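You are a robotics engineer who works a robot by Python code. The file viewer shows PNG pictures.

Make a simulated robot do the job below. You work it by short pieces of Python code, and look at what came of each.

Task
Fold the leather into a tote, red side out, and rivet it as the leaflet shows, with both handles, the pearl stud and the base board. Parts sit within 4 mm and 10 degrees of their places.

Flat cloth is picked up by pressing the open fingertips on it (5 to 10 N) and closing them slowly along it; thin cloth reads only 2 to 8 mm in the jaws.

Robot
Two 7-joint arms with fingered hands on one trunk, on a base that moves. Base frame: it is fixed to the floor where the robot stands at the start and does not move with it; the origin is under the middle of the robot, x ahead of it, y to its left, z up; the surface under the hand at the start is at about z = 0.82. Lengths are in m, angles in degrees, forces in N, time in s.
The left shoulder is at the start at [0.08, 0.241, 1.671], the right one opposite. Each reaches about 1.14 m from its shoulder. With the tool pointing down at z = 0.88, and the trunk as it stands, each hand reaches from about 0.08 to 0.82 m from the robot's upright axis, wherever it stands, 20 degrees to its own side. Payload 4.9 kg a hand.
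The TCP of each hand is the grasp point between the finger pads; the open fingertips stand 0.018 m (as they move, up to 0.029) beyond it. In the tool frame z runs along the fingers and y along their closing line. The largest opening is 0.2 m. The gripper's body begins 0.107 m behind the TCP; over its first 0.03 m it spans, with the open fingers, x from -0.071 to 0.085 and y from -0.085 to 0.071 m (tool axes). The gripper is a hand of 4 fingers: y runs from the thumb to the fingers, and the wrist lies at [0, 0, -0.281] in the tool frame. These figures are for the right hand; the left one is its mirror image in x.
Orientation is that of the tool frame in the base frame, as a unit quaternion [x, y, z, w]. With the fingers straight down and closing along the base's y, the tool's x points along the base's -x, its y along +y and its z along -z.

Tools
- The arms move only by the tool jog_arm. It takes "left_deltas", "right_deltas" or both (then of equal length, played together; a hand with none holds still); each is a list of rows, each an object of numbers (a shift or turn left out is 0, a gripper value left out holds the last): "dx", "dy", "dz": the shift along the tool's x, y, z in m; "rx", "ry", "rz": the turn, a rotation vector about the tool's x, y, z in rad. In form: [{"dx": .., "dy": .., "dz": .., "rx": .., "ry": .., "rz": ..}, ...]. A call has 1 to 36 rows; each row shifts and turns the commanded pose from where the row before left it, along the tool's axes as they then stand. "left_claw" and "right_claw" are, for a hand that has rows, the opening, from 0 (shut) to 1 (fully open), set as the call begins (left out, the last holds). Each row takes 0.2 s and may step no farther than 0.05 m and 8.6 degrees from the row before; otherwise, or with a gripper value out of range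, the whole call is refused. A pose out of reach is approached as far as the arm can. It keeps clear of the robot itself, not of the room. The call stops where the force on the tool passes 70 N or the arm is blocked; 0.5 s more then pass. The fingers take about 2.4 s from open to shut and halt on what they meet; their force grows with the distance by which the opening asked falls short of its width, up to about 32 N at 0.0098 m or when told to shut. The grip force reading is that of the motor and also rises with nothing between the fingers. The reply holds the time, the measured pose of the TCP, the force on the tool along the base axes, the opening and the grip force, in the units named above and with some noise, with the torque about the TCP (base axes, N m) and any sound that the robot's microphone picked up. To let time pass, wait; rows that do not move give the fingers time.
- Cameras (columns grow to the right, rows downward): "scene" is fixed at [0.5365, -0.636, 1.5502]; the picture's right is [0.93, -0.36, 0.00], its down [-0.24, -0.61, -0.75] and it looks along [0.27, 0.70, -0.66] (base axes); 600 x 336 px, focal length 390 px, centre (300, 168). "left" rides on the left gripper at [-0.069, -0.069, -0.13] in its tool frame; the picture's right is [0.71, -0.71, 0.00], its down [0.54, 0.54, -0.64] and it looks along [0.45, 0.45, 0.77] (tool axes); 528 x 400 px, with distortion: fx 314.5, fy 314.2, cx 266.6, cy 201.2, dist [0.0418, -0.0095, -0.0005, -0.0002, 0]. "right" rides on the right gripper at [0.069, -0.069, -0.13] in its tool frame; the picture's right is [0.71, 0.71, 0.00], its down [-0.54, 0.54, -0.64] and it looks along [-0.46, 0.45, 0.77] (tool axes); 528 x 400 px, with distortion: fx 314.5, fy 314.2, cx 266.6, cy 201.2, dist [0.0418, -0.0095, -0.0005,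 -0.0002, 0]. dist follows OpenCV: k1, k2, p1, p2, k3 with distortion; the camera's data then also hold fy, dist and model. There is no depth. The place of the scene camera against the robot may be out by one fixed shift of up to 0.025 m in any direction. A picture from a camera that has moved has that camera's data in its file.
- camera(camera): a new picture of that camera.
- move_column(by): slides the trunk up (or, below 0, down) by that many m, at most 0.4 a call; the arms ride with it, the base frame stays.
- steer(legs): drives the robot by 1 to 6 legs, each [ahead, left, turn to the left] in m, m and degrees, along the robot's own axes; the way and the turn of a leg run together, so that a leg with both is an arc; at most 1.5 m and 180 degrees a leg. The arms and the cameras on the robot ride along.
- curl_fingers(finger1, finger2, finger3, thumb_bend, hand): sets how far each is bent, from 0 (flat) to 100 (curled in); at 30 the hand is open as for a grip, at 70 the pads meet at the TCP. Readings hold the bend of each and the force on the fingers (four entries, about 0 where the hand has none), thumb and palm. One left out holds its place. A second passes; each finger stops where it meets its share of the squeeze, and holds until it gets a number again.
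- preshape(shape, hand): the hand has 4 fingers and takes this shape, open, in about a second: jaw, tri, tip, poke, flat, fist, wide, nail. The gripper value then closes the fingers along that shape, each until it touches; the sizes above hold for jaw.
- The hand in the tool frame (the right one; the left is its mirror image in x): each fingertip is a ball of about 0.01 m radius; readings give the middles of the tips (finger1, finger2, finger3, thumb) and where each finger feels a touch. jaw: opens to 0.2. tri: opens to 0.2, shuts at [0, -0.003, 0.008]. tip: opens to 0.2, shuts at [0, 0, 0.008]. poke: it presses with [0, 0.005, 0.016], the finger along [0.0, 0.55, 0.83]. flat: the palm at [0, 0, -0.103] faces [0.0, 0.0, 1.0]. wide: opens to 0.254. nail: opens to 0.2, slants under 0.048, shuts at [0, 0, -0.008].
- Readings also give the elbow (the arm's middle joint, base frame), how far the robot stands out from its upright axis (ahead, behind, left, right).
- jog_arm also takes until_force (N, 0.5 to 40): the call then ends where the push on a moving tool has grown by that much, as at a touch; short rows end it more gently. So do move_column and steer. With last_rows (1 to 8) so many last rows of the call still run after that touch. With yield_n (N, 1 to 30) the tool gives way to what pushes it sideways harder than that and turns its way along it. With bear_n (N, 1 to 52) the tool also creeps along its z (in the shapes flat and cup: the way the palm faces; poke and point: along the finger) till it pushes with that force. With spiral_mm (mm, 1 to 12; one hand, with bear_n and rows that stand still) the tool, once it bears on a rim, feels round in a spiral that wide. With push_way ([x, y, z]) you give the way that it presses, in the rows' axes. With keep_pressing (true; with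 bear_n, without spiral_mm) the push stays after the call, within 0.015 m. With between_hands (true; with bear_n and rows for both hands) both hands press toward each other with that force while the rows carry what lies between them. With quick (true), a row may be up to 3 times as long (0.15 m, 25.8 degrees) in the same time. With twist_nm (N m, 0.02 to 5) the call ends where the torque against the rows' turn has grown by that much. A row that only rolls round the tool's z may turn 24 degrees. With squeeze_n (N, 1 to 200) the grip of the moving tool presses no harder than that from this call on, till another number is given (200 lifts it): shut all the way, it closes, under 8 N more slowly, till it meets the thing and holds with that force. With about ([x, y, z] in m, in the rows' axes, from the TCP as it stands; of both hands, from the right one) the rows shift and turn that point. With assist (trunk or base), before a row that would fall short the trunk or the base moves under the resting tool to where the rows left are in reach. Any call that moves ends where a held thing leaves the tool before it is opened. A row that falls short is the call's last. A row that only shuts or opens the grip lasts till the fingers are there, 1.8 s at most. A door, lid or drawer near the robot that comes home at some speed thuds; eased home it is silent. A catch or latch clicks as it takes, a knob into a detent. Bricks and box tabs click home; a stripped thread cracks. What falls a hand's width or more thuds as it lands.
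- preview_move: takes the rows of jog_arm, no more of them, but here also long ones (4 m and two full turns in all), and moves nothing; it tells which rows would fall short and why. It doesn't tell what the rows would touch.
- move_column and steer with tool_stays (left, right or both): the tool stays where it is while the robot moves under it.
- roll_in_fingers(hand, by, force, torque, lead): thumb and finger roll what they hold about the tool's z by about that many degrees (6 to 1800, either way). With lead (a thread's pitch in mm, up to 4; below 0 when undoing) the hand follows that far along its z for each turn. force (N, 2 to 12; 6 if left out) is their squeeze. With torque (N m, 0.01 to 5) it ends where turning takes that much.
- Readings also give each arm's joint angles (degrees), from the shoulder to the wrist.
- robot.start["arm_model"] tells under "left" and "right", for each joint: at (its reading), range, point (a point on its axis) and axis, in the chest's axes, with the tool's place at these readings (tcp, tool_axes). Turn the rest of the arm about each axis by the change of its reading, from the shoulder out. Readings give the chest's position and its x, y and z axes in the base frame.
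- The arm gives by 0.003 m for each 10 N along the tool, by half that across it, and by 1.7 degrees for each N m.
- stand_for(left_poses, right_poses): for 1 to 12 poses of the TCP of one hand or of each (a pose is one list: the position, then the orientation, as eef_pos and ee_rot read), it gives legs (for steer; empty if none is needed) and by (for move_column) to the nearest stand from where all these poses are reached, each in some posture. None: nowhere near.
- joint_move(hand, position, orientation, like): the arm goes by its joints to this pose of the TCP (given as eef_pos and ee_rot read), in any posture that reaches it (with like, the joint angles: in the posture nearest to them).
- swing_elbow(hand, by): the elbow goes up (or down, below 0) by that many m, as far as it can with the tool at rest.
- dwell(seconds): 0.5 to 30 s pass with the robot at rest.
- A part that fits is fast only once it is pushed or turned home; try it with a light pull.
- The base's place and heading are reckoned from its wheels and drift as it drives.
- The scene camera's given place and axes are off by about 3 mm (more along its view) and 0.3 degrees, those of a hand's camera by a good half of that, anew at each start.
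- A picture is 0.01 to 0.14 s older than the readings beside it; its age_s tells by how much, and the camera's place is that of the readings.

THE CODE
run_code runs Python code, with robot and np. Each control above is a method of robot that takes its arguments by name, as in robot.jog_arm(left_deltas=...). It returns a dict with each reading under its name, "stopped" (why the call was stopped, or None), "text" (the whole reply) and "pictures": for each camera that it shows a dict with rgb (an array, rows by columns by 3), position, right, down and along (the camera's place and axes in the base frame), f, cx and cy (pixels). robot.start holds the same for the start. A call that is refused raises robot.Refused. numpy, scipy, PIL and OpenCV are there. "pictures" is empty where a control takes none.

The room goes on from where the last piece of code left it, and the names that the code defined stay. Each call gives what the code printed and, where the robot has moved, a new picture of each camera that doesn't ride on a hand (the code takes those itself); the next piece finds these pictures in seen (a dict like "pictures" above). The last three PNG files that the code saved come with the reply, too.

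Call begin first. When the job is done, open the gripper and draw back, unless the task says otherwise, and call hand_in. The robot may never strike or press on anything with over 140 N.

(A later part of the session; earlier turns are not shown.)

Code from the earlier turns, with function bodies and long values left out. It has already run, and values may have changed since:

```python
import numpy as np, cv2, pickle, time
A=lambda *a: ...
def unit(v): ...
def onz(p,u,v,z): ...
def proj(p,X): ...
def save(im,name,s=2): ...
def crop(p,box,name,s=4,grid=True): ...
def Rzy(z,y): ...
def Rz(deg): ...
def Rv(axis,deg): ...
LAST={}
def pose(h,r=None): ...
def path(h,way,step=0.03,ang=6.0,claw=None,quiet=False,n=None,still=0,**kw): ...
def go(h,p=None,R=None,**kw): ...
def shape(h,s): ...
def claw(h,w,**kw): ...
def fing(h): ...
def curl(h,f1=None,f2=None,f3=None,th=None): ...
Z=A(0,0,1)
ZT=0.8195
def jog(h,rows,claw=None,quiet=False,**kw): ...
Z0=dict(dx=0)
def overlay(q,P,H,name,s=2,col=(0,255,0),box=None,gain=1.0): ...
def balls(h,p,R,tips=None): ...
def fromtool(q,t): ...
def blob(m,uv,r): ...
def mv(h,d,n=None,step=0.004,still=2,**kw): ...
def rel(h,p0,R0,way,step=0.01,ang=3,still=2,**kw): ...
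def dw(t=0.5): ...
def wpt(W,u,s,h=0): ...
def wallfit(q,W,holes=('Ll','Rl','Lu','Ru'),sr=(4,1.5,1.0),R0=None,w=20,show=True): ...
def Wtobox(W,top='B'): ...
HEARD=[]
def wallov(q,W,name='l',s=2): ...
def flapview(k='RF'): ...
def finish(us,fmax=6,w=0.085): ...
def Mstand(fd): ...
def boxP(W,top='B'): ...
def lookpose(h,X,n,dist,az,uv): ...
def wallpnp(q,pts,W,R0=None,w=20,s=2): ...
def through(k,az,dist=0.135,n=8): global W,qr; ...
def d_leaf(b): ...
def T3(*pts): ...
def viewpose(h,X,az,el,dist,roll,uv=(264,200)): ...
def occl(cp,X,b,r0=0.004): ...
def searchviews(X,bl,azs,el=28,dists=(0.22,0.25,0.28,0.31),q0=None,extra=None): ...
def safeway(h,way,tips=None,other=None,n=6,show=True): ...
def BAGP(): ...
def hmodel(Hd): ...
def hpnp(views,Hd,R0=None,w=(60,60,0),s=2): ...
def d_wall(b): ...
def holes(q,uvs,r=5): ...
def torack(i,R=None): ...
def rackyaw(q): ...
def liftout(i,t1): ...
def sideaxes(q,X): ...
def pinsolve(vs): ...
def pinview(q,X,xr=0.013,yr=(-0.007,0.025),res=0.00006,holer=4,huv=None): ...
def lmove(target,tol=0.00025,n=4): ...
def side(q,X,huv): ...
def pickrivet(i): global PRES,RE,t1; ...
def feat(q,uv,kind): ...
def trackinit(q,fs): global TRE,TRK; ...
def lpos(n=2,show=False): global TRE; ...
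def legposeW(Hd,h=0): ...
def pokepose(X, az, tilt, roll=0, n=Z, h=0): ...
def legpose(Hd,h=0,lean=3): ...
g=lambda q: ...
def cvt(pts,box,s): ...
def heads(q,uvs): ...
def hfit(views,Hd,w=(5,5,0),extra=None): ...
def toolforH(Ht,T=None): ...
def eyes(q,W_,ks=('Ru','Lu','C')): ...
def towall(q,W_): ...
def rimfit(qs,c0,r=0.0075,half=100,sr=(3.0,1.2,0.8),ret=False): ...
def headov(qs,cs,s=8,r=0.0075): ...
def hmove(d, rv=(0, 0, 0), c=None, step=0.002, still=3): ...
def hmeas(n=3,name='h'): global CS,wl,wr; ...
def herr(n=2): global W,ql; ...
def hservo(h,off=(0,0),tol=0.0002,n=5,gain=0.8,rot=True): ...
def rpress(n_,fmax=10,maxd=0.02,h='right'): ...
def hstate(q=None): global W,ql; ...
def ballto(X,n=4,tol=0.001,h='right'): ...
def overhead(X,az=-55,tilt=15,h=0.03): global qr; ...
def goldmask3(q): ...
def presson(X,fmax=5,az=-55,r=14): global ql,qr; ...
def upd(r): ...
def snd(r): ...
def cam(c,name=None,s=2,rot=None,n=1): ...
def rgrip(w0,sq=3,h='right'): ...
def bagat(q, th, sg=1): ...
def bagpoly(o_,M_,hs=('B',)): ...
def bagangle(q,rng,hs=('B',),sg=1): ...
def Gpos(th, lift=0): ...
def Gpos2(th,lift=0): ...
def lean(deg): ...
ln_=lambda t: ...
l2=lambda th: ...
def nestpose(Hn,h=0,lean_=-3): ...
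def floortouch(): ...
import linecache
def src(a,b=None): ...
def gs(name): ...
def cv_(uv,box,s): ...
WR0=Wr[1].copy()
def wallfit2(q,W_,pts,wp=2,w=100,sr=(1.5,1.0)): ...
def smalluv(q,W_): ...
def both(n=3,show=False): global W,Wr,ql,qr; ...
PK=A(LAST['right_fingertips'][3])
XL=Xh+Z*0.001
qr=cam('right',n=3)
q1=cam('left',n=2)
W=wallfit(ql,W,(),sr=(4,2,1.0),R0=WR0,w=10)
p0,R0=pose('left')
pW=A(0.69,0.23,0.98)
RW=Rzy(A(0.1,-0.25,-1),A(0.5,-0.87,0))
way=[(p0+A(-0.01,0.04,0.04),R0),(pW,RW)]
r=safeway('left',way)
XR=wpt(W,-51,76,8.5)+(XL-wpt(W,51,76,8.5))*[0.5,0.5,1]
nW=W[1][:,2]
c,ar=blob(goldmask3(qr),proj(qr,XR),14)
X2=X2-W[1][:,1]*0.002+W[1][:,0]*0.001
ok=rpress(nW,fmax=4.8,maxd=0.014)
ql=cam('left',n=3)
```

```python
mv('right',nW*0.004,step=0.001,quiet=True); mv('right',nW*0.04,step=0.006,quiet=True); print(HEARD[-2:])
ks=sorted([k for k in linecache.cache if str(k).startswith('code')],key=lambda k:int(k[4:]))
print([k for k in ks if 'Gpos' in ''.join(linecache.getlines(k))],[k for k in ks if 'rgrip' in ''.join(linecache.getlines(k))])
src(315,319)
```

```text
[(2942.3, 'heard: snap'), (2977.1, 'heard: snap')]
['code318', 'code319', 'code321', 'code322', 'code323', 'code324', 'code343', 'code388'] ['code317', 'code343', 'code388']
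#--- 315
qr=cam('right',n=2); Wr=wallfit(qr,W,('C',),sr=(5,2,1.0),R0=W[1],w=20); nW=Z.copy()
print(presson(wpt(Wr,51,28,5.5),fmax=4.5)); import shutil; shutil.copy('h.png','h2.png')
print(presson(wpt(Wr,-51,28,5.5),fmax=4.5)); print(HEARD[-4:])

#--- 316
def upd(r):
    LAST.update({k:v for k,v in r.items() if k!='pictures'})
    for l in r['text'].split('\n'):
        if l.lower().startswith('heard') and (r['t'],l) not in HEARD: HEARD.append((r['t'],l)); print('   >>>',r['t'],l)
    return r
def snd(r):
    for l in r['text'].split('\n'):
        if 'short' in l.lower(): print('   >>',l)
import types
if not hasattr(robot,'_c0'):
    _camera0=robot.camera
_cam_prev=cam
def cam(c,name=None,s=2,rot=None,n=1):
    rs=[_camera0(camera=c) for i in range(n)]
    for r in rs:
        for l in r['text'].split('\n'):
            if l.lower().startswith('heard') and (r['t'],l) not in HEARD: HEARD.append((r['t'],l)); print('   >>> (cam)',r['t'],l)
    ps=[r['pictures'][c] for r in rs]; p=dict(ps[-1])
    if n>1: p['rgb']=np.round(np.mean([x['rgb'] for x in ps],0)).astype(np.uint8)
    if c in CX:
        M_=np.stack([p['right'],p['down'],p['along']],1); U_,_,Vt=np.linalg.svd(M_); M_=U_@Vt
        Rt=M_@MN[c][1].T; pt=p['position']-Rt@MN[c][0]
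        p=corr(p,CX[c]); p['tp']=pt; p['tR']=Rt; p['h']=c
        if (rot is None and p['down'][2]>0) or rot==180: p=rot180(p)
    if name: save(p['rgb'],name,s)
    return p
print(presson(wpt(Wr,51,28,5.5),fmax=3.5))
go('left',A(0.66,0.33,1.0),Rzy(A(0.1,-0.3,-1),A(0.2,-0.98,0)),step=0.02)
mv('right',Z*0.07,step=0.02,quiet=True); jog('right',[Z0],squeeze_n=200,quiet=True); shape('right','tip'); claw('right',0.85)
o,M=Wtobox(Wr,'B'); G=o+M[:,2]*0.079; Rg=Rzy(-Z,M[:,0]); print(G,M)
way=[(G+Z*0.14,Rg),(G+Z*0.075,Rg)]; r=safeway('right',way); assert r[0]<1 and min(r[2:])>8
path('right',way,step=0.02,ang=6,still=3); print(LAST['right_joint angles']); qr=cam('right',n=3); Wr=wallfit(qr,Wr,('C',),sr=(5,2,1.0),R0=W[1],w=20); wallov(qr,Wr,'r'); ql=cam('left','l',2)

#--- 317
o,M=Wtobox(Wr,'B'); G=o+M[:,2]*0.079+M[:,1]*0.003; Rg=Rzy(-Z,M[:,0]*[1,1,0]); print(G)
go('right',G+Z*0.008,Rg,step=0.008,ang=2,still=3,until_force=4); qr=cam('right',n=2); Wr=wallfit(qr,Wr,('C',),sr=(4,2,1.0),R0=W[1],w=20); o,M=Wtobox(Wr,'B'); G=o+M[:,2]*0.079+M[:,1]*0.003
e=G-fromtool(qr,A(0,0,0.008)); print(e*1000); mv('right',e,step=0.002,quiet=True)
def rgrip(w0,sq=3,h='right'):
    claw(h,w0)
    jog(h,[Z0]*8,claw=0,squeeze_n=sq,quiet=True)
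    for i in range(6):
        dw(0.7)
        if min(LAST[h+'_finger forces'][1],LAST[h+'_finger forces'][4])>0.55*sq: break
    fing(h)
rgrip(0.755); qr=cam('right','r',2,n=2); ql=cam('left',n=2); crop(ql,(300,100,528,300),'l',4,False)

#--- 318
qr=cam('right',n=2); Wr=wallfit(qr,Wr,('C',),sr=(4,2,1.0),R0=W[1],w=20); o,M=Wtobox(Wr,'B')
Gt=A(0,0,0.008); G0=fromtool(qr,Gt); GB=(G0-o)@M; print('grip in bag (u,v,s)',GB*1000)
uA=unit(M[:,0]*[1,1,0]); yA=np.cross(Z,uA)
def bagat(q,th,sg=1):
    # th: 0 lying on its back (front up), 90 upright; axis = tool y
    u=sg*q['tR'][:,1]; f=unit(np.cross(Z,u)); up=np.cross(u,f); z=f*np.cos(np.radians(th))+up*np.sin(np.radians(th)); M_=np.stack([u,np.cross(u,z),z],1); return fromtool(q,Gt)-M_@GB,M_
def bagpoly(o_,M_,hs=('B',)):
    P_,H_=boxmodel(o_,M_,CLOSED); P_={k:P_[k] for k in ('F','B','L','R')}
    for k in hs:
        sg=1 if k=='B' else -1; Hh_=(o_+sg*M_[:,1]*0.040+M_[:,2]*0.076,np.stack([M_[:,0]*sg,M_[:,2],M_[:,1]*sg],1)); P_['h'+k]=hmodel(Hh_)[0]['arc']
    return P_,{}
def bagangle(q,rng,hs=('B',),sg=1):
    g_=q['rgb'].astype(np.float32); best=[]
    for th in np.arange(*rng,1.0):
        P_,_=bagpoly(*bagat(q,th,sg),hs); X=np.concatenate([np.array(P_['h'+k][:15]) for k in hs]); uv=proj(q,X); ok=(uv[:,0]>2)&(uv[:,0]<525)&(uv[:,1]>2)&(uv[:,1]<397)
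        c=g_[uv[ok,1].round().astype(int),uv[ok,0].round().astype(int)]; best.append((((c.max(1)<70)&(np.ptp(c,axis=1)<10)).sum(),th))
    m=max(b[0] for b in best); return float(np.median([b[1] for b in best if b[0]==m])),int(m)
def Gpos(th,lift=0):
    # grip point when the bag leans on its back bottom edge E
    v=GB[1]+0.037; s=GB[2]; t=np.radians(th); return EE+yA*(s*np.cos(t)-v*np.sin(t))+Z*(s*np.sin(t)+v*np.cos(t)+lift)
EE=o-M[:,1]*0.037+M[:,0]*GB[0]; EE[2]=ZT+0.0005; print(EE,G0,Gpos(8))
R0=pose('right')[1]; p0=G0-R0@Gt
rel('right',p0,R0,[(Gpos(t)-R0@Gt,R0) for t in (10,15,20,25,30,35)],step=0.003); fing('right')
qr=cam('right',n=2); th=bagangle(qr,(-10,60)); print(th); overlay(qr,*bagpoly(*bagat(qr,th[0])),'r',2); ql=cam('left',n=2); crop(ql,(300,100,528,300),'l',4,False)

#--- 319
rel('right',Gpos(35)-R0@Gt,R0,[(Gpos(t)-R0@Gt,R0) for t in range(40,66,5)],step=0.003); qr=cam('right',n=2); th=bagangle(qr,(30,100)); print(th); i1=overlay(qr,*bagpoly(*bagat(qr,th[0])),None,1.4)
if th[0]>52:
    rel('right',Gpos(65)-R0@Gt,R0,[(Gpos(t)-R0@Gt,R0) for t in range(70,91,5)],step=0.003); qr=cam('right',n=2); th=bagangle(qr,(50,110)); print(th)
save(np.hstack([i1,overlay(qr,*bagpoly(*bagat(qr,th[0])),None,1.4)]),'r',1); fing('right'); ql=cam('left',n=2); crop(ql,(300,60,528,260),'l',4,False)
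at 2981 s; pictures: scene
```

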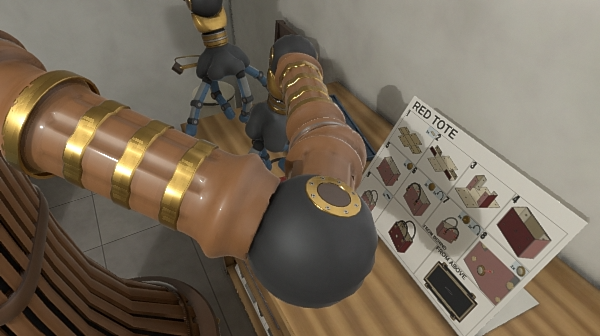

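```python
go('left',A(0.66,0.33,1.0),Rzy(A(0.1,-0.3,-1),A(0.2,-0.98,0)),step=0.02)
mv('right',Z*0.06,step=0.02,quiet=True); jog('right',[Z0],squeeze_n=200,quiet=True); shape('right','tip'); claw('right',0.85)
o,M=Wtobox(W,'F'); G=o+M[:,2]*0.079; Rg=Rzy(-Z,W[1][:,0]*[1,1,0]); print(G,M)
way=[(G+Z*0.14,Rg),(G+Z*0.075,Rg)]; r=safeway('right',way); assert r[0]<1 and min(r[2:])>8
path('right',way,step=0.02,ang=6,still=3); print(LAST['right_joint angles']); qr=cam('right',n=3); Wr=wallfit(qr,W,(),sr=(5,2,1.0),R0=W[1],w=20); wallov(qr,Wr,'r'); ql=cam('left','l',2)
```

```text
left t 2982.3 p [0.6592 0.3304 0.9996] z [ 0.094 -0.289 -0.953] y [ 0.179 -0.937  0.302] F [-0.1, -0.4, -0.5] w 0.1282 gf 0.0 stop: None
[0.7568 0.0211 0.8632] [[-0.9999 -0.0008  0.0169]
 [ 0.0168  0.0691  0.9975]
 [ 0.002  -0.9976  0.0691]]
ik,table,bag,leaf,hands [  0.  99.  26. 106. 132.] [  33.   80. -109.  114.   73.  -77.   85.]
right t 2990.1 p [0.7586 0.0184 0.9369] z [ 0.003 -0.    -1.   ] y [ 1.    -0.02   0.003] F [-0.2, 0.1, 0.6] w 0.168 gf 0.1 stop: None
[34.2, 79.6, -108.1, 115.3, 72.1, -78.4, 85.5]
wall [-77.5 136.4  77.3] n [-0.    -0.063  0.998] segs 42 holes [] med 0.04 p90 0.07
at 2990 s; pictures: scene, r.png, l.png
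```

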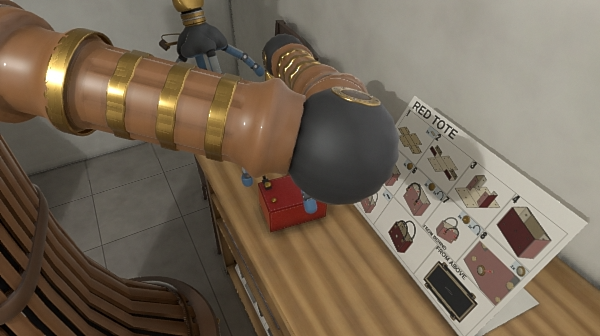

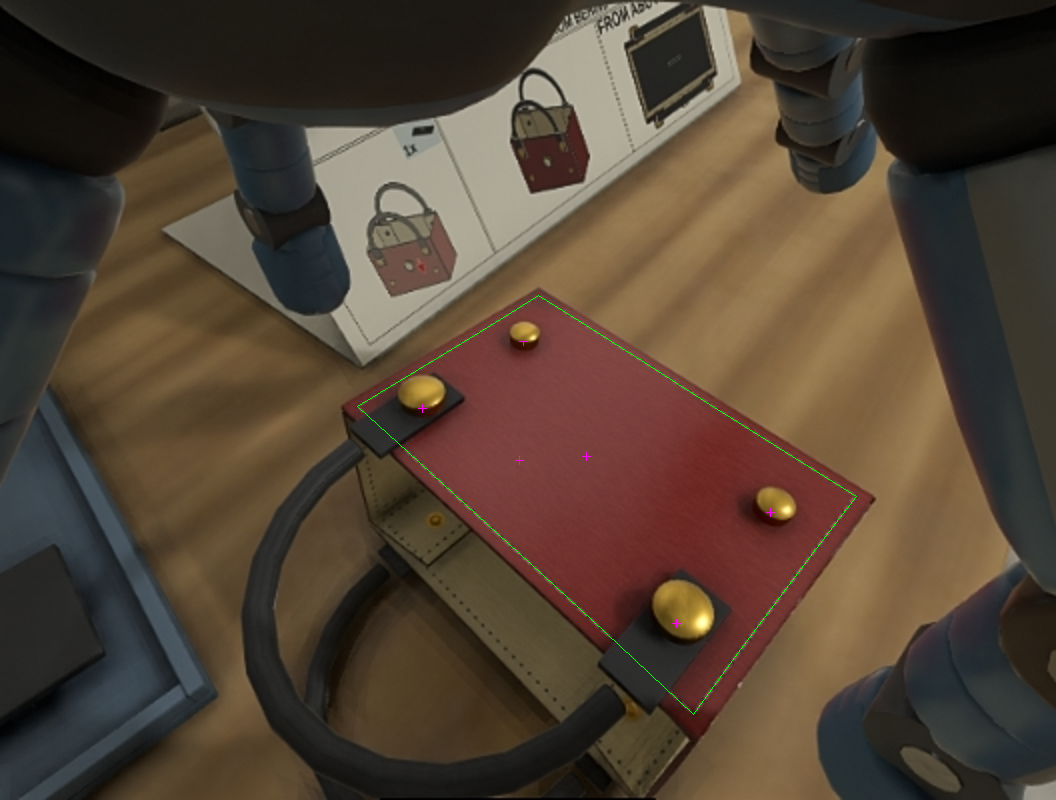

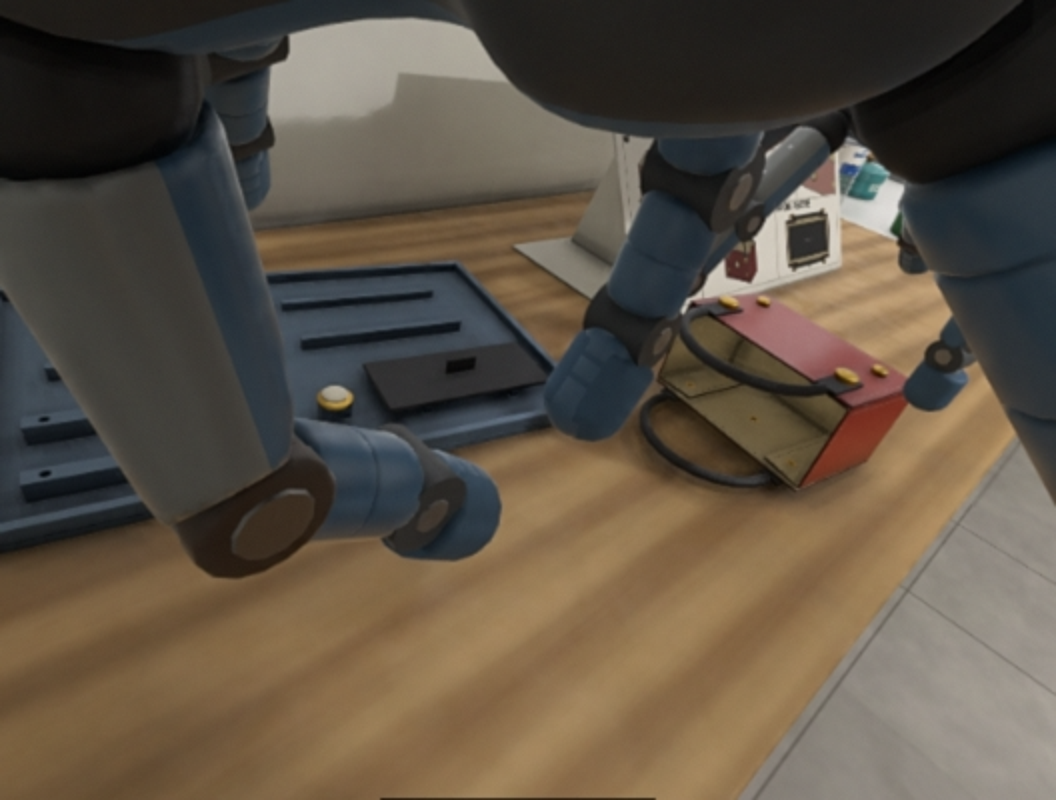

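```python
o,M=Wtobox(Wr,'B'); G=o+M[:,2]*0.079+M[:,1]*0.001; Rg=Rzy(-Z,M[:,0]*[1,1,0]); print(G,M)
def d_handles(b,o_,M_):
    P_,_=bagpoly(o_,M_,('B','F')); X=np.concatenate([np.array(P_[k]) for k in ('hB','hF')]); D=np.linalg.norm(b[0][:,None,:3]-X[None],axis=2).min(1)-b[0][:,3]-0.004; i=D.argmin(); return round(1000*D[i]),b[1][i]
print(d_handles(balls('right',G+Z*0.008,Rg),o,M))
go('right',G+Z*0.008,Rg,step=0.008,ang=2,still=3,until_force=4); qr=cam('right',n=2); Wr=wallfit(qr,Wr,(),sr=(4,2,1.0),R0=W[1],w=20); o,M=Wtobox(Wr,'B'); G=o+M[:,2]*0.079+M[:,1]*0.001
e=G-fromtool(qr,A(0,0,0.008)); print(e*1000); mv('right',e,step=0.002,quiet=True)
rgrip(0.755); qr=cam('right','r',2,n=2); ql=cam('left',n=2); crop(ql,(300,100,528,300),'l',4,False)
```

```text
[0.7567 0.0213 0.8658] [[ 0.9998 -0.0003  0.0191]
 [-0.0191 -0.0629  0.9978]
 [-0.0009  0.998   0.0629]]
(32, 'f1.1')
right t 2993.4 p [0.7556 0.022  0.8757] z [ 0.003 -0.    -1.   ] y [ 1.    -0.02   0.003] F [0.8, -0.1, 0.6] w 0.168 gf 0.0 stop: None
wall [-77.  137.1  76.8] n [-0.001 -0.066  0.998] segs 36 holes [] med 0.02 p90 0.05
[ 1.1883 -0.5961 -0.6812]
right tip w 0.1367 gf 2.7 bend [15.0, 43.0, 16.0, 42.0] tips [[0.1315, 0.0002, -0.002], [0.0004, 0.0767, 0.008], [-0.1309, -0.0002, -0.0022], [0.0, -0.0803, 0.008]] ff [0.0, 2.8, 0.0, 0.0, 2.3, 0.0]
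at 2999 s; pictures: scene, r.png, l.png
```

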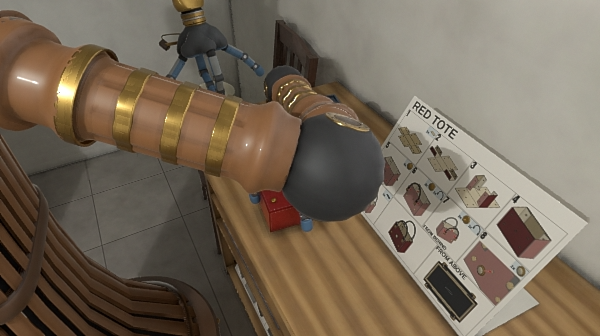

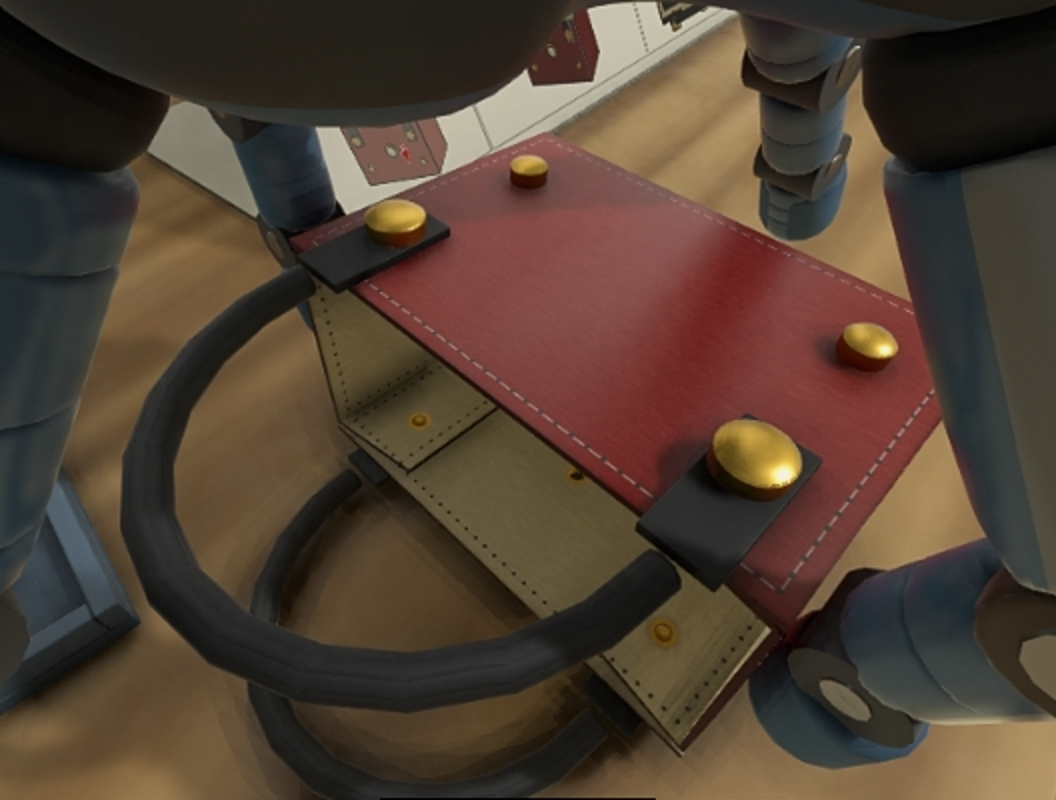

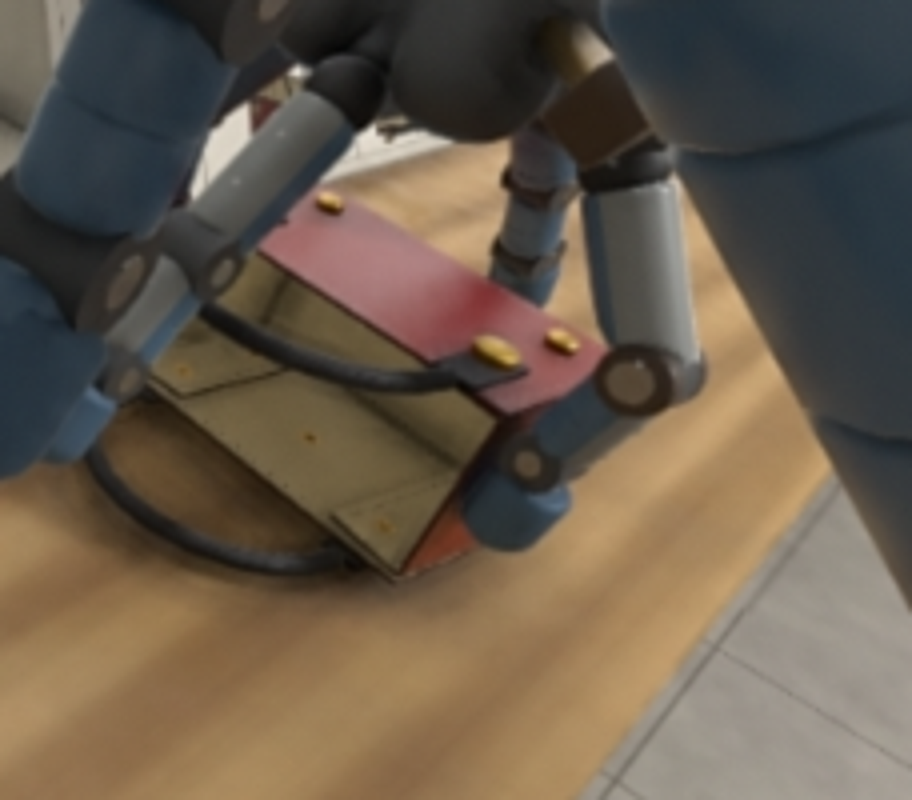

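```python
qr=cam('right',n=2); Wr=wallfit(qr,Wr,(),sr=(4,2,1.0),R0=W[1],w=20); o,M=Wtobox(Wr,'B')
Gt=A(0,0,0.008); G0=fromtool(qr,Gt); GB=(G0-o)@M; print('grip in bag (u,v,s)',GB*1000)
uA=unit(M[:,0]*[1,1,0]); yA=np.cross(Z,uA); HS=('B','F')
b=balls('right',qr['tp'],qr['tR']); print([(t,d_handles(b,*bagat(qr,t))) for t in range(0,181,15)])
EE=o-M[:,1]*0.037+M[:,0]*GB[0]; EE[2]=ZT+0.0005; print(EE,G0,Gpos(8))
R0=pose('right')[1]; p0=G0-R0@Gt
rel('right',p0,R0,[(Gpos(t)-R0@Gt,R0) for t in (10,15,20,25,30,35)],step=0.003); fing('right')
qr=cam('right',n=2); th=bagangle(qr,(-10,60),HS); print(th); overlay(qr,*bagpoly(*bagat(qr,th[0]),HS),'r',2); ql=cam('left',n=2); crop(ql,(300,100,528,300),'l',4,False)
```

```text
wall [-76.4 137.9  77.8] n [-0.002 -0.065  0.998] segs 34 holes [] med 0.01 p90 0.05
grip in bag (u,v,s) [ 0.5805  0.9095 78.3881]
[(0, (23, 'f1.1')), (15, (22, 'f1.0')), (30, (19, 'f2.1')), (45, (20, 'th.0')), (60, (18, 'wrist')), (75, (20, 'f1.0')), (90, (24, 'f1.0')), (105, (21, 'f3.0')), (120, (17, 'wrist')), (135, (19, 'th.0')), (150, (19, 'f2.1')), (165, (20, 'f3.0')), (180, (22, 'f3.1'))]
[ 0.7573 -0.0536  0.82  ] [0.7586 0.0221 0.8665] [0.7586 0.0187 0.8685]
right t 3003.0 p [ 0.7581 -0.0119  0.9036] z [ 0.003 -0.    -1.   ] y [ 1.    -0.02   0.003] F [0.0, 0.7, -0.2] w 0.1367 gf 3.4 stop: None
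right tip w 0.1367 gf 3.4 bend [15.0, 43.0, 16.0, 42.0] tips [[0.1315, 0.0002, -0.002], [0.0004, 0.0767, 0.008], [-0.1309, -0.0002, -0.0022], [0.0, -0.0803, 0.008]] ff [0.0, 2.6, 0.0, 0.0, 2.7, 0.0]
(34.0, 27)
at 3003 s; pictures: scene, r.png, l.png
```

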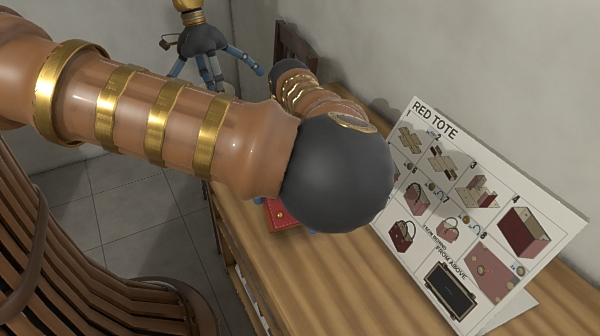

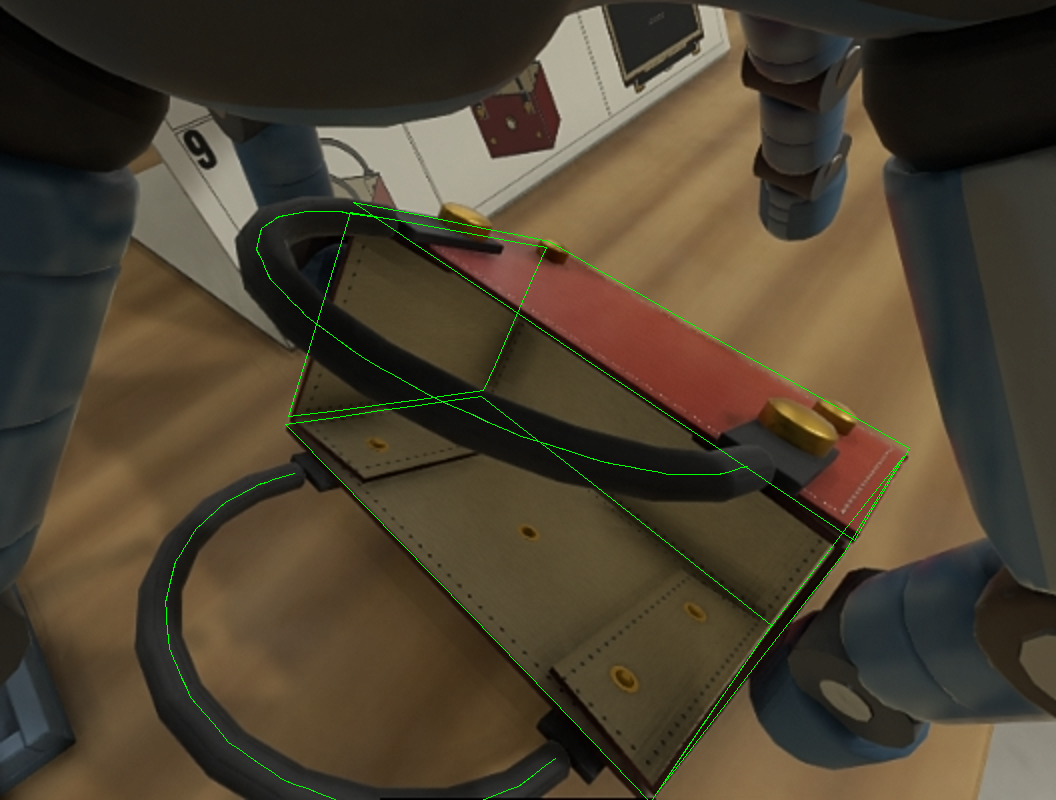

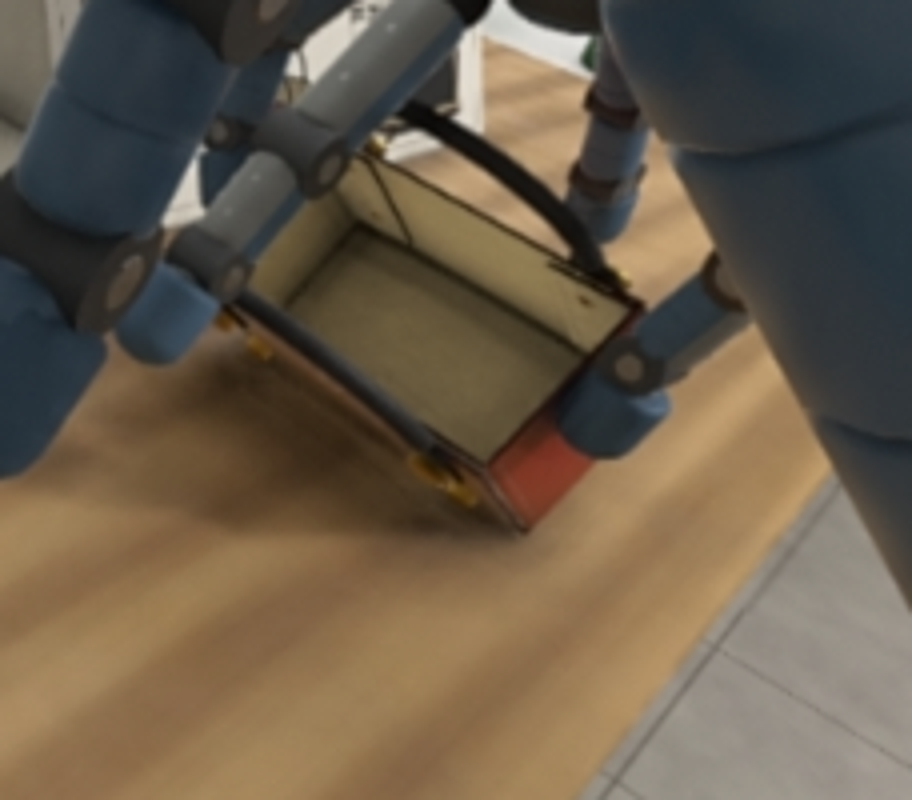

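```python
rel('right',Gpos(35)-R0@Gt,R0,[(Gpos(t)-R0@Gt,R0) for t in range(40,66,5)],step=0.003); qr=cam('right',n=2); th=bagangle(qr,(30,100),HS); print(th); i1=overlay(qr,*bagpoly(*bagat(qr,th[0]),HS),None,1.4)
if th[0]>52:
    rel('right',Gpos(65)-R0@Gt,R0,[(Gpos(t)-R0@Gt,R0) for t in range(70,91,5)],step=0.003); qr=cam('right',n=2); th=bagangle(qr,(50,110),HS); print(th)
save(np.hstack([i1,overlay(qr,*bagpoly(*bagat(qr,th[0]),HS),None,1.4)]),'r',1); fing('right'); ql=cam('left',n=2); crop(ql,(300,60,528,260),'l',4,False); print(HEARD[-2:])
```

```text
right t 3007.1 p [ 0.757  -0.0564  0.9155] z [ 0.003  0.003 -1.   ] y [ 1.    -0.02   0.003] F [0.6, 0.2, 0.1] w 0.1367 gf 2.8 stop: None
(63.5, 30)
right t 3010.6 p [ 0.755  -0.0918  0.9069] z [ 0.001  0.001 -1.   ] y [ 1.    -0.017  0.001] F [0.6, -0.3, 2.3] w 0.1365 gf 3.2 stop: None
(89.0, 30)
right tip w 0.1365 gf 3.2 bend [15.0, 43.0, 16.0, 43.0] tips [[0.1315, 0.0002, -0.002], [0.0001, 0.0763, 0.0078], [-0.1309, -0.0002, -0.0022], [0.0, -0.0803, 0.008]] ff [0.1, 3.5, 0.0, 0.1, 1.9, 0.0]
[(2942.3, 'heard: snap'), (2977.1, 'heard: snap')]
at 3011 s; pictures: scene, r.png, l.png
```

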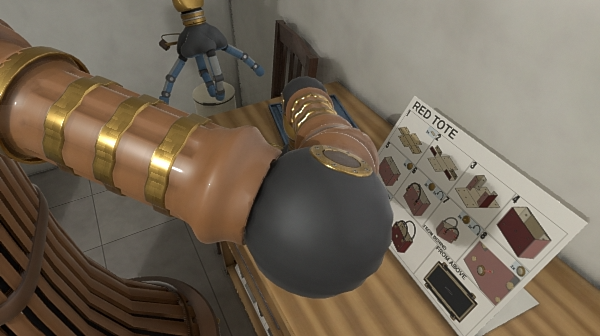

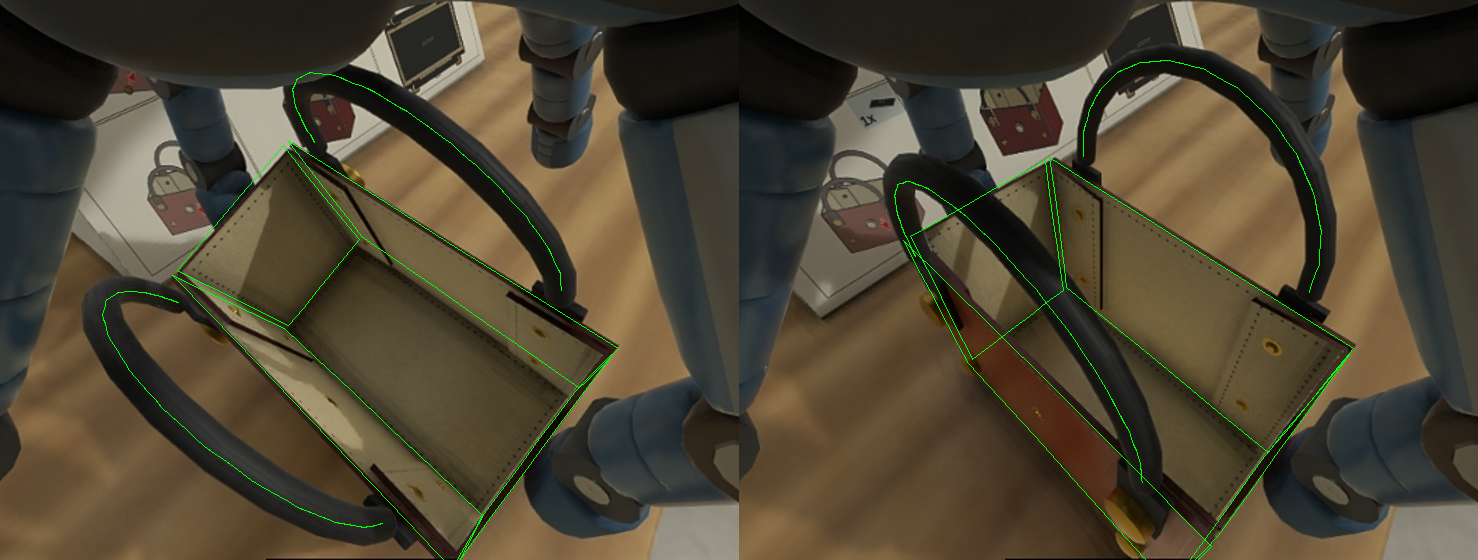

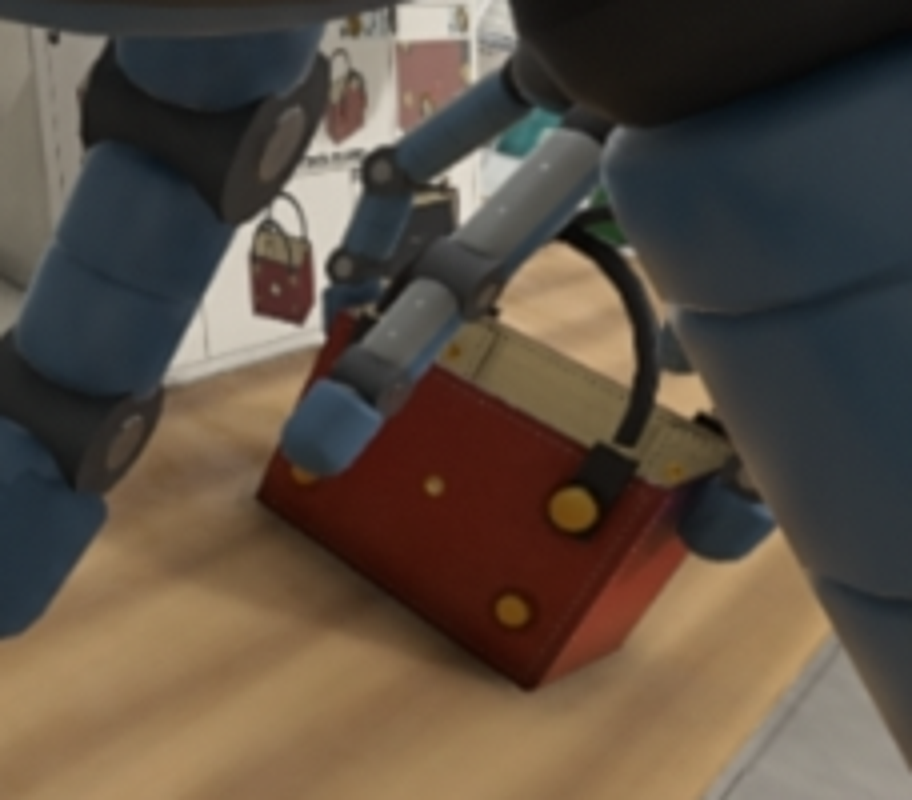

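```python
mv('right',Z*0.018,step=0.003); qr=cam('right',n=2); print(bagangle(qr,(60,130),HS)); fing('right')
p0,R0=pose('right'); R0=Rg; pE=A(0.755,0.052,p0[2]); r=safeway('right',[(pE,Rg)],n=3); assert r[0]<1 and r[4]>20 and r[3]>20
go('right',pE,Rg,step=0.008,still=4); qr=cam('right',n=2); print(bagangle(qr,(60,130),HS))
G0=fromtool(qr,Gt); yA=-unit(np.cross(Z,Rg[:,1])); print(yA); uX=unit(np.cross(Z,yA))
EE=G0+yA*(0.036-GB[1]); EE[2]=ZT+0.001
rel('right',G0-R0@Gt,R0,[(Gpos2(90,0.002)-R0@Gt,R0)],step=0.004)
way=[(Gpos2(90-t,-0.0005)-lean(ln_(t))@Gt,lean(ln_(t))) for t in range(0,41,4)]
r=safeway('right',way,n=1); qr=cam('right',n=2); print(fromtool(qr,Gt)-Gpos2(90,0.002),LAST['right_ft_force'])
```

```text
right t 3012.3 p [ 0.7562 -0.0918  0.9243] z [ 0.  0. -1.] y [ 1.    -0.017  0.   ] F [-0.6, 0.0, -1.2] w 0.1363 gf 3.0 stop: None
(88.5, 29)
right tip w 0.1363 gf 3.0 bend [15.0, 43.0, 16.0, 43.0] tips [[0.1315, 0.0002, -0.002], [0.0013, 0.0767, 0.0077], [-0.1309, -0.0002, -0.0022], [0.0, -0.0803, 0.008]] ff [0.1, 2.6, 0.0, 0.0, 2.6, 0.0]
ik,table,bag,leaf,hands [  0.  85.   7. 112. 123.] [  29.   79. -109.  112.   72.  -77.   87.]
right t 3016.9 p [0.7547 0.0518 0.9231] z [ 0.  0. -1.] y [ 1.    -0.017  0.   ] F [0.3, 0.3, -0.4] w 0.1363 gf 3.0 stop: None
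(87.5, 30)
[-0.0191 -0.9998  0.    ]
right t 3018.4 p [0.7537 0.0515 0.9097] z [ 0.  0. -1.] y [ 1.    -0.017  0.   ] F [-0.5, -0.3, -2.1] w 0.1363 gf 3.5 stop: None
ik,table,bag,leaf,hands [  0.  21.  -6. 106. 124.] [  56.   71. -112.  116.   75.  -56.   62.]
[-0.0003  0.0015  0.0008] [-0.5, -0.3, -2.1]
at 3018 s; pictures: scene
```

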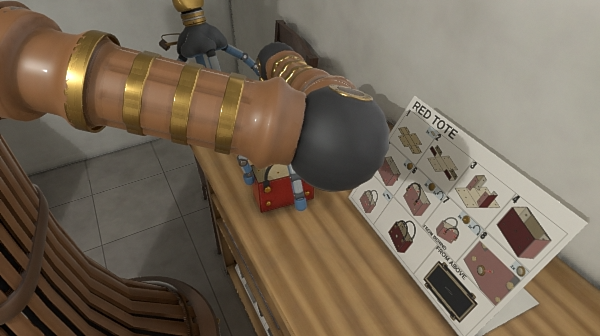

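```python
rel('right',Gpos2(90,0.002)-R0@Gt,R0,way,step=0.003,ang=1.5); qr=cam('right',n=2); th=bagangle(qr,(90,150),HS); print(th); overlay(qr,*bagpoly(*bagat(qr,th[0]),HS),'r',2); fing('right'); ql=cam('left',n=2); save(ql['rgb'],'l',2); print(fromtool(qr,Gt)-Gpos2(50))
```

```text
right t 3025.3 p [ 0.754  -0.01    0.9109] z [ 0.007  0.453 -0.892] y [ 1.    -0.013  0.001] F [1.5, -0.7, 1.8] w 0.1364 gf 2.8 stop: None
(129.0, 30)
right tip w 0.1364 gf 2.8 bend [15.0, 43.0, 16.0, 43.0] tips [[0.1315, 0.0002, -0.002], [0.0002, 0.0768, 0.008], [-0.1309, -0.0002, -0.0022], [-0.0009, -0.0794, 0.0086]] ff [0.0, 3.5, 0.1, 0.1, 2.0, 0.0]
[-0.0006 -0.0013  0.0007]
at 3025 s; pictures: scene, r.png, l.png
```

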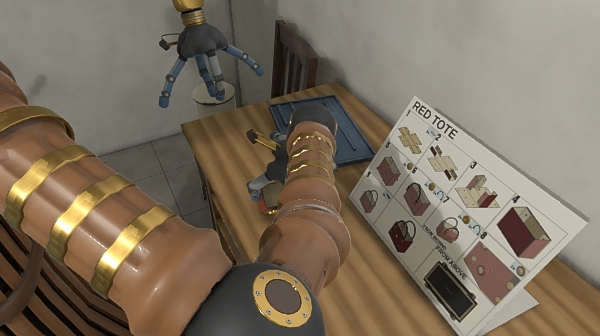

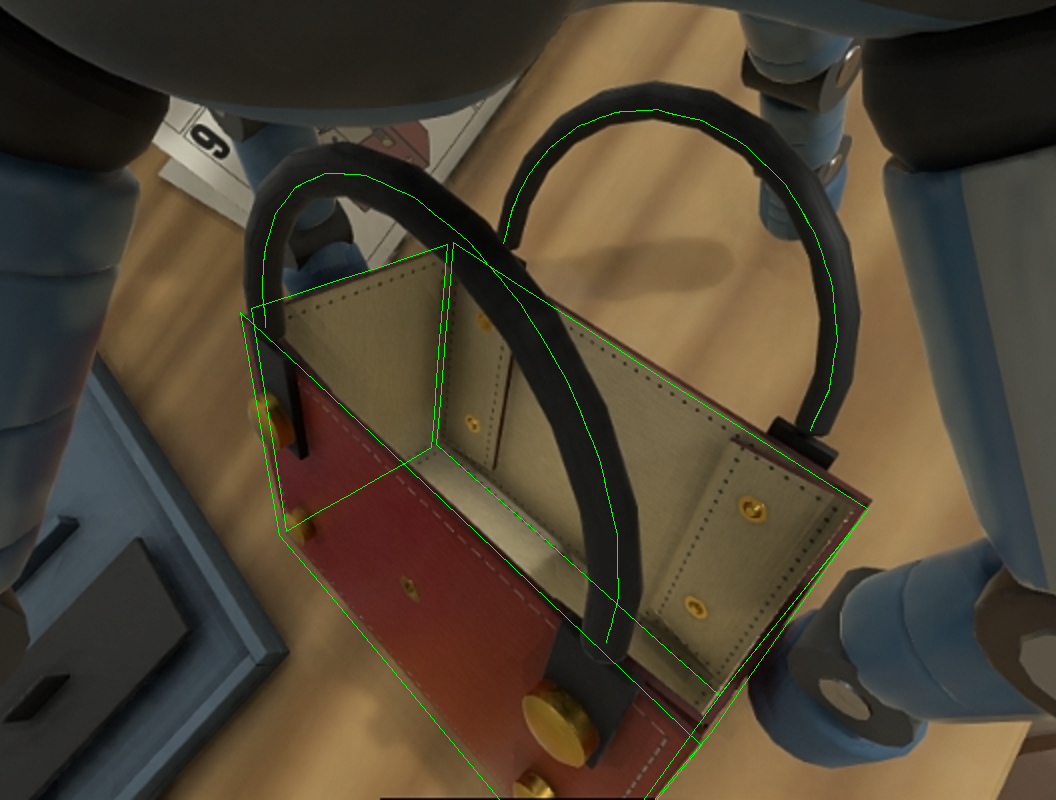

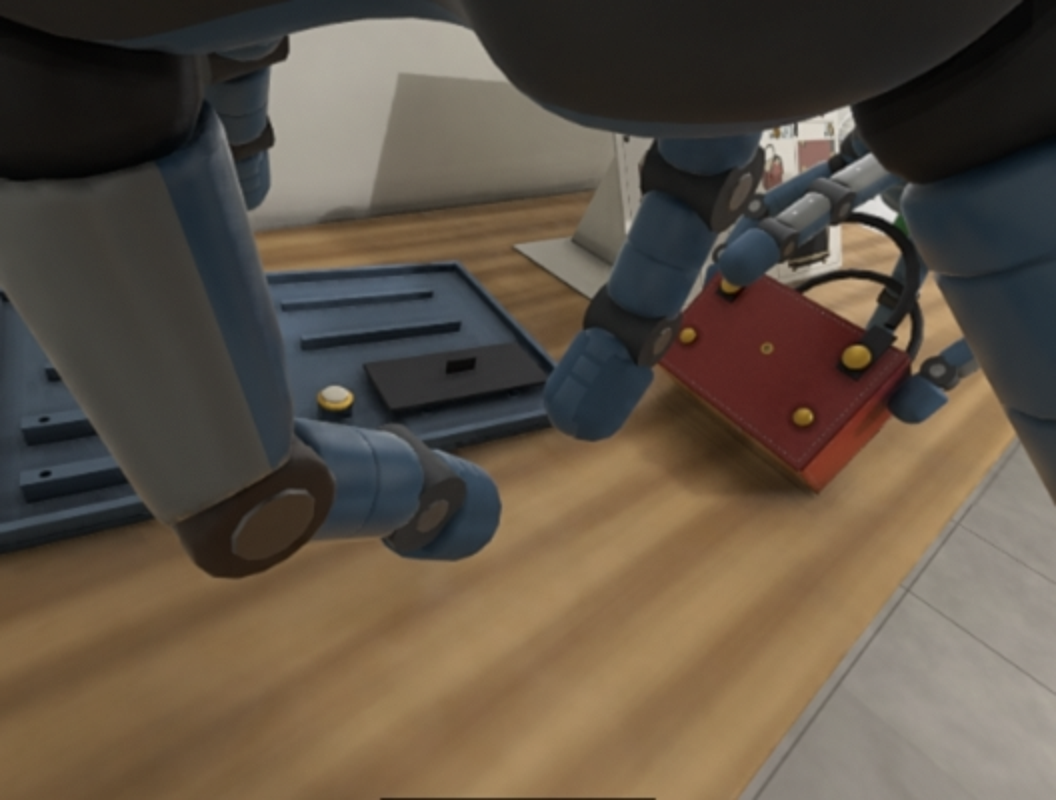

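```python
way=[(Gpos2(t,-0.0003)-lean(l2(t))@Gt,lean(l2(t))) for t in (46,42,38,34,30,26,22,18,14,10,7)]
r=safeway('right',way,n=1)
if r[0]<1 and r[1]>10 and r[4]>15:
    rel('right',Gpos2(50,-0.0005)-lean(27)@Gt,lean(27),way,step=0.003,ang=1.5); qr=cam('right',n=2); th=bagangle(qr,(140,190),HS); print(th); overlay(qr,*bagpoly(*bagat(qr,th[0]),HS),'r',2); fing('right'); ql=cam('left',n=2); crop(ql,(300,100,528,300),'l',4,False)
```

```text
ik,table,bag,leaf,hands [  0.  26.  -8.  92. 193.] [  42.   77. -115.  114.   67.  -74.   79.]
right t 3030.2 p [ 0.7523 -0.0566  0.8765] z [-0.    -0.003 -1.   ] y [ 1.    -0.017  0.   ] F [0.3, 0.5, -0.6] w 0.1359 gf 3.4 stop: None
(173.0, 21)
right tip w 0.1359 gf 3.4 bend [15.0, 43.0, 16.0, 43.0] tips [[0.1315, 0.0002, -0.002], [0.0002, 0.0768, 0.008], [-0.1309, -0.0002, -0.0022], [0.0003, -0.08, 0.0073]] ff [0.1, 2.5, 0.1, 0.0, 2.4, 0.1]
at 3030 s; pictures: scene, r.png, l.png
```

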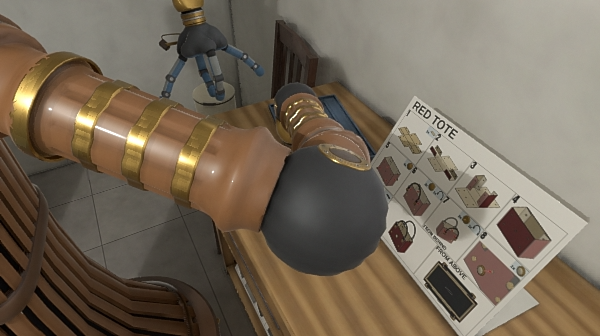

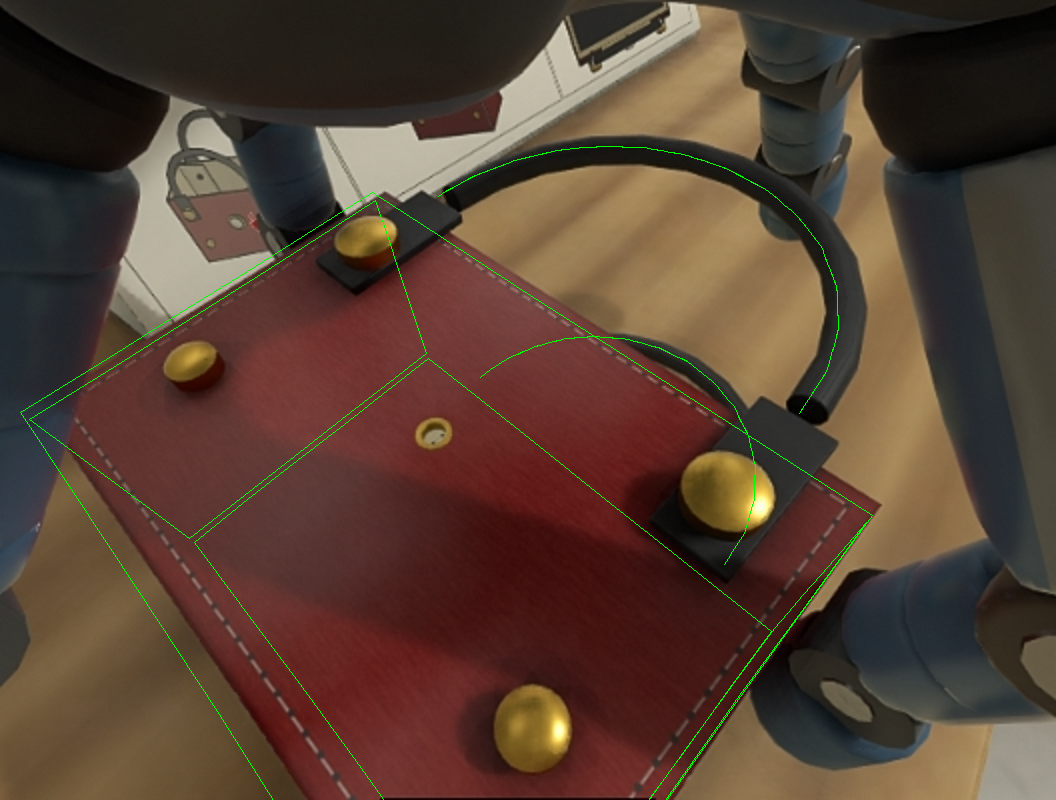

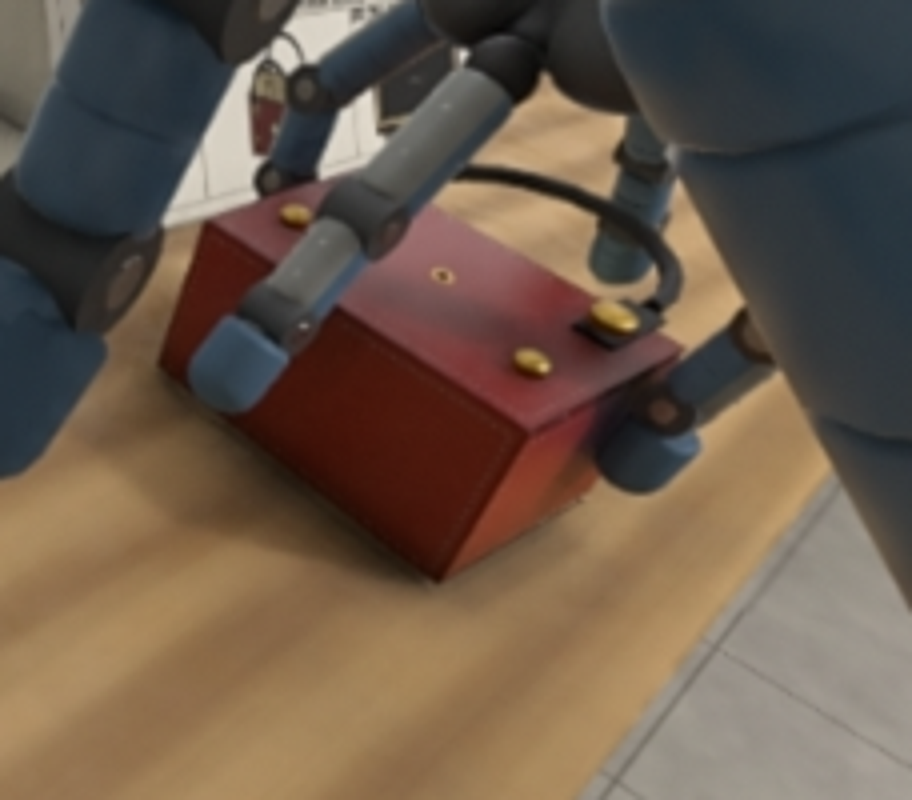

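```python
dw(1.0); Fa=A(LAST['right_ft_force'])
for i in range(6):
    mv('right',-Z*0.001,n=1,still=3,quiet=True); F=A(LAST['right_ft_force'])-Fa; print(i,np.round(F,1))
    if F[2]>1.6: break
jog('right',[Z0]*5,claw=0.82,squeeze_n=200,quiet=True); fing('right')
mv('right',Z*0.075,step=0.008,quiet=True); qr=cam('right',n=4)
TOP='B'; WR0=Rz(179)@Rv(A(1,0,0),3.8); HOL=('C',); W=(A(0.754,0.019,ZT+0.077),WR0.copy()); wallov(qr,W,'r'); print(HEARD[-2:])
```

```text
0 [ 0.1 -1.1  0.1]
1 [-0.4 -0.5  1.4]
2 [-1.9  0.2  1.4]
3 [-0.9 -0.6  4.3]
right tip w 0.1632 gf 0.1 bend [0.0, 37.0, 0.0, 37.0] tips [[0.1453, 0.0001, -0.0136], [-0.0005, 0.0919, 0.0084], [-0.1462, -0.0001, -0.0139], [-0.0005, -0.0922, 0.0082]] ff [0.0, 0.0, 0.0, 0.0, 0.0, 0.0]
[(2942.3, 'heard: snap'), (2977.1, 'heard: snap')]
at 3041 s; pictures: scene, r.png
```

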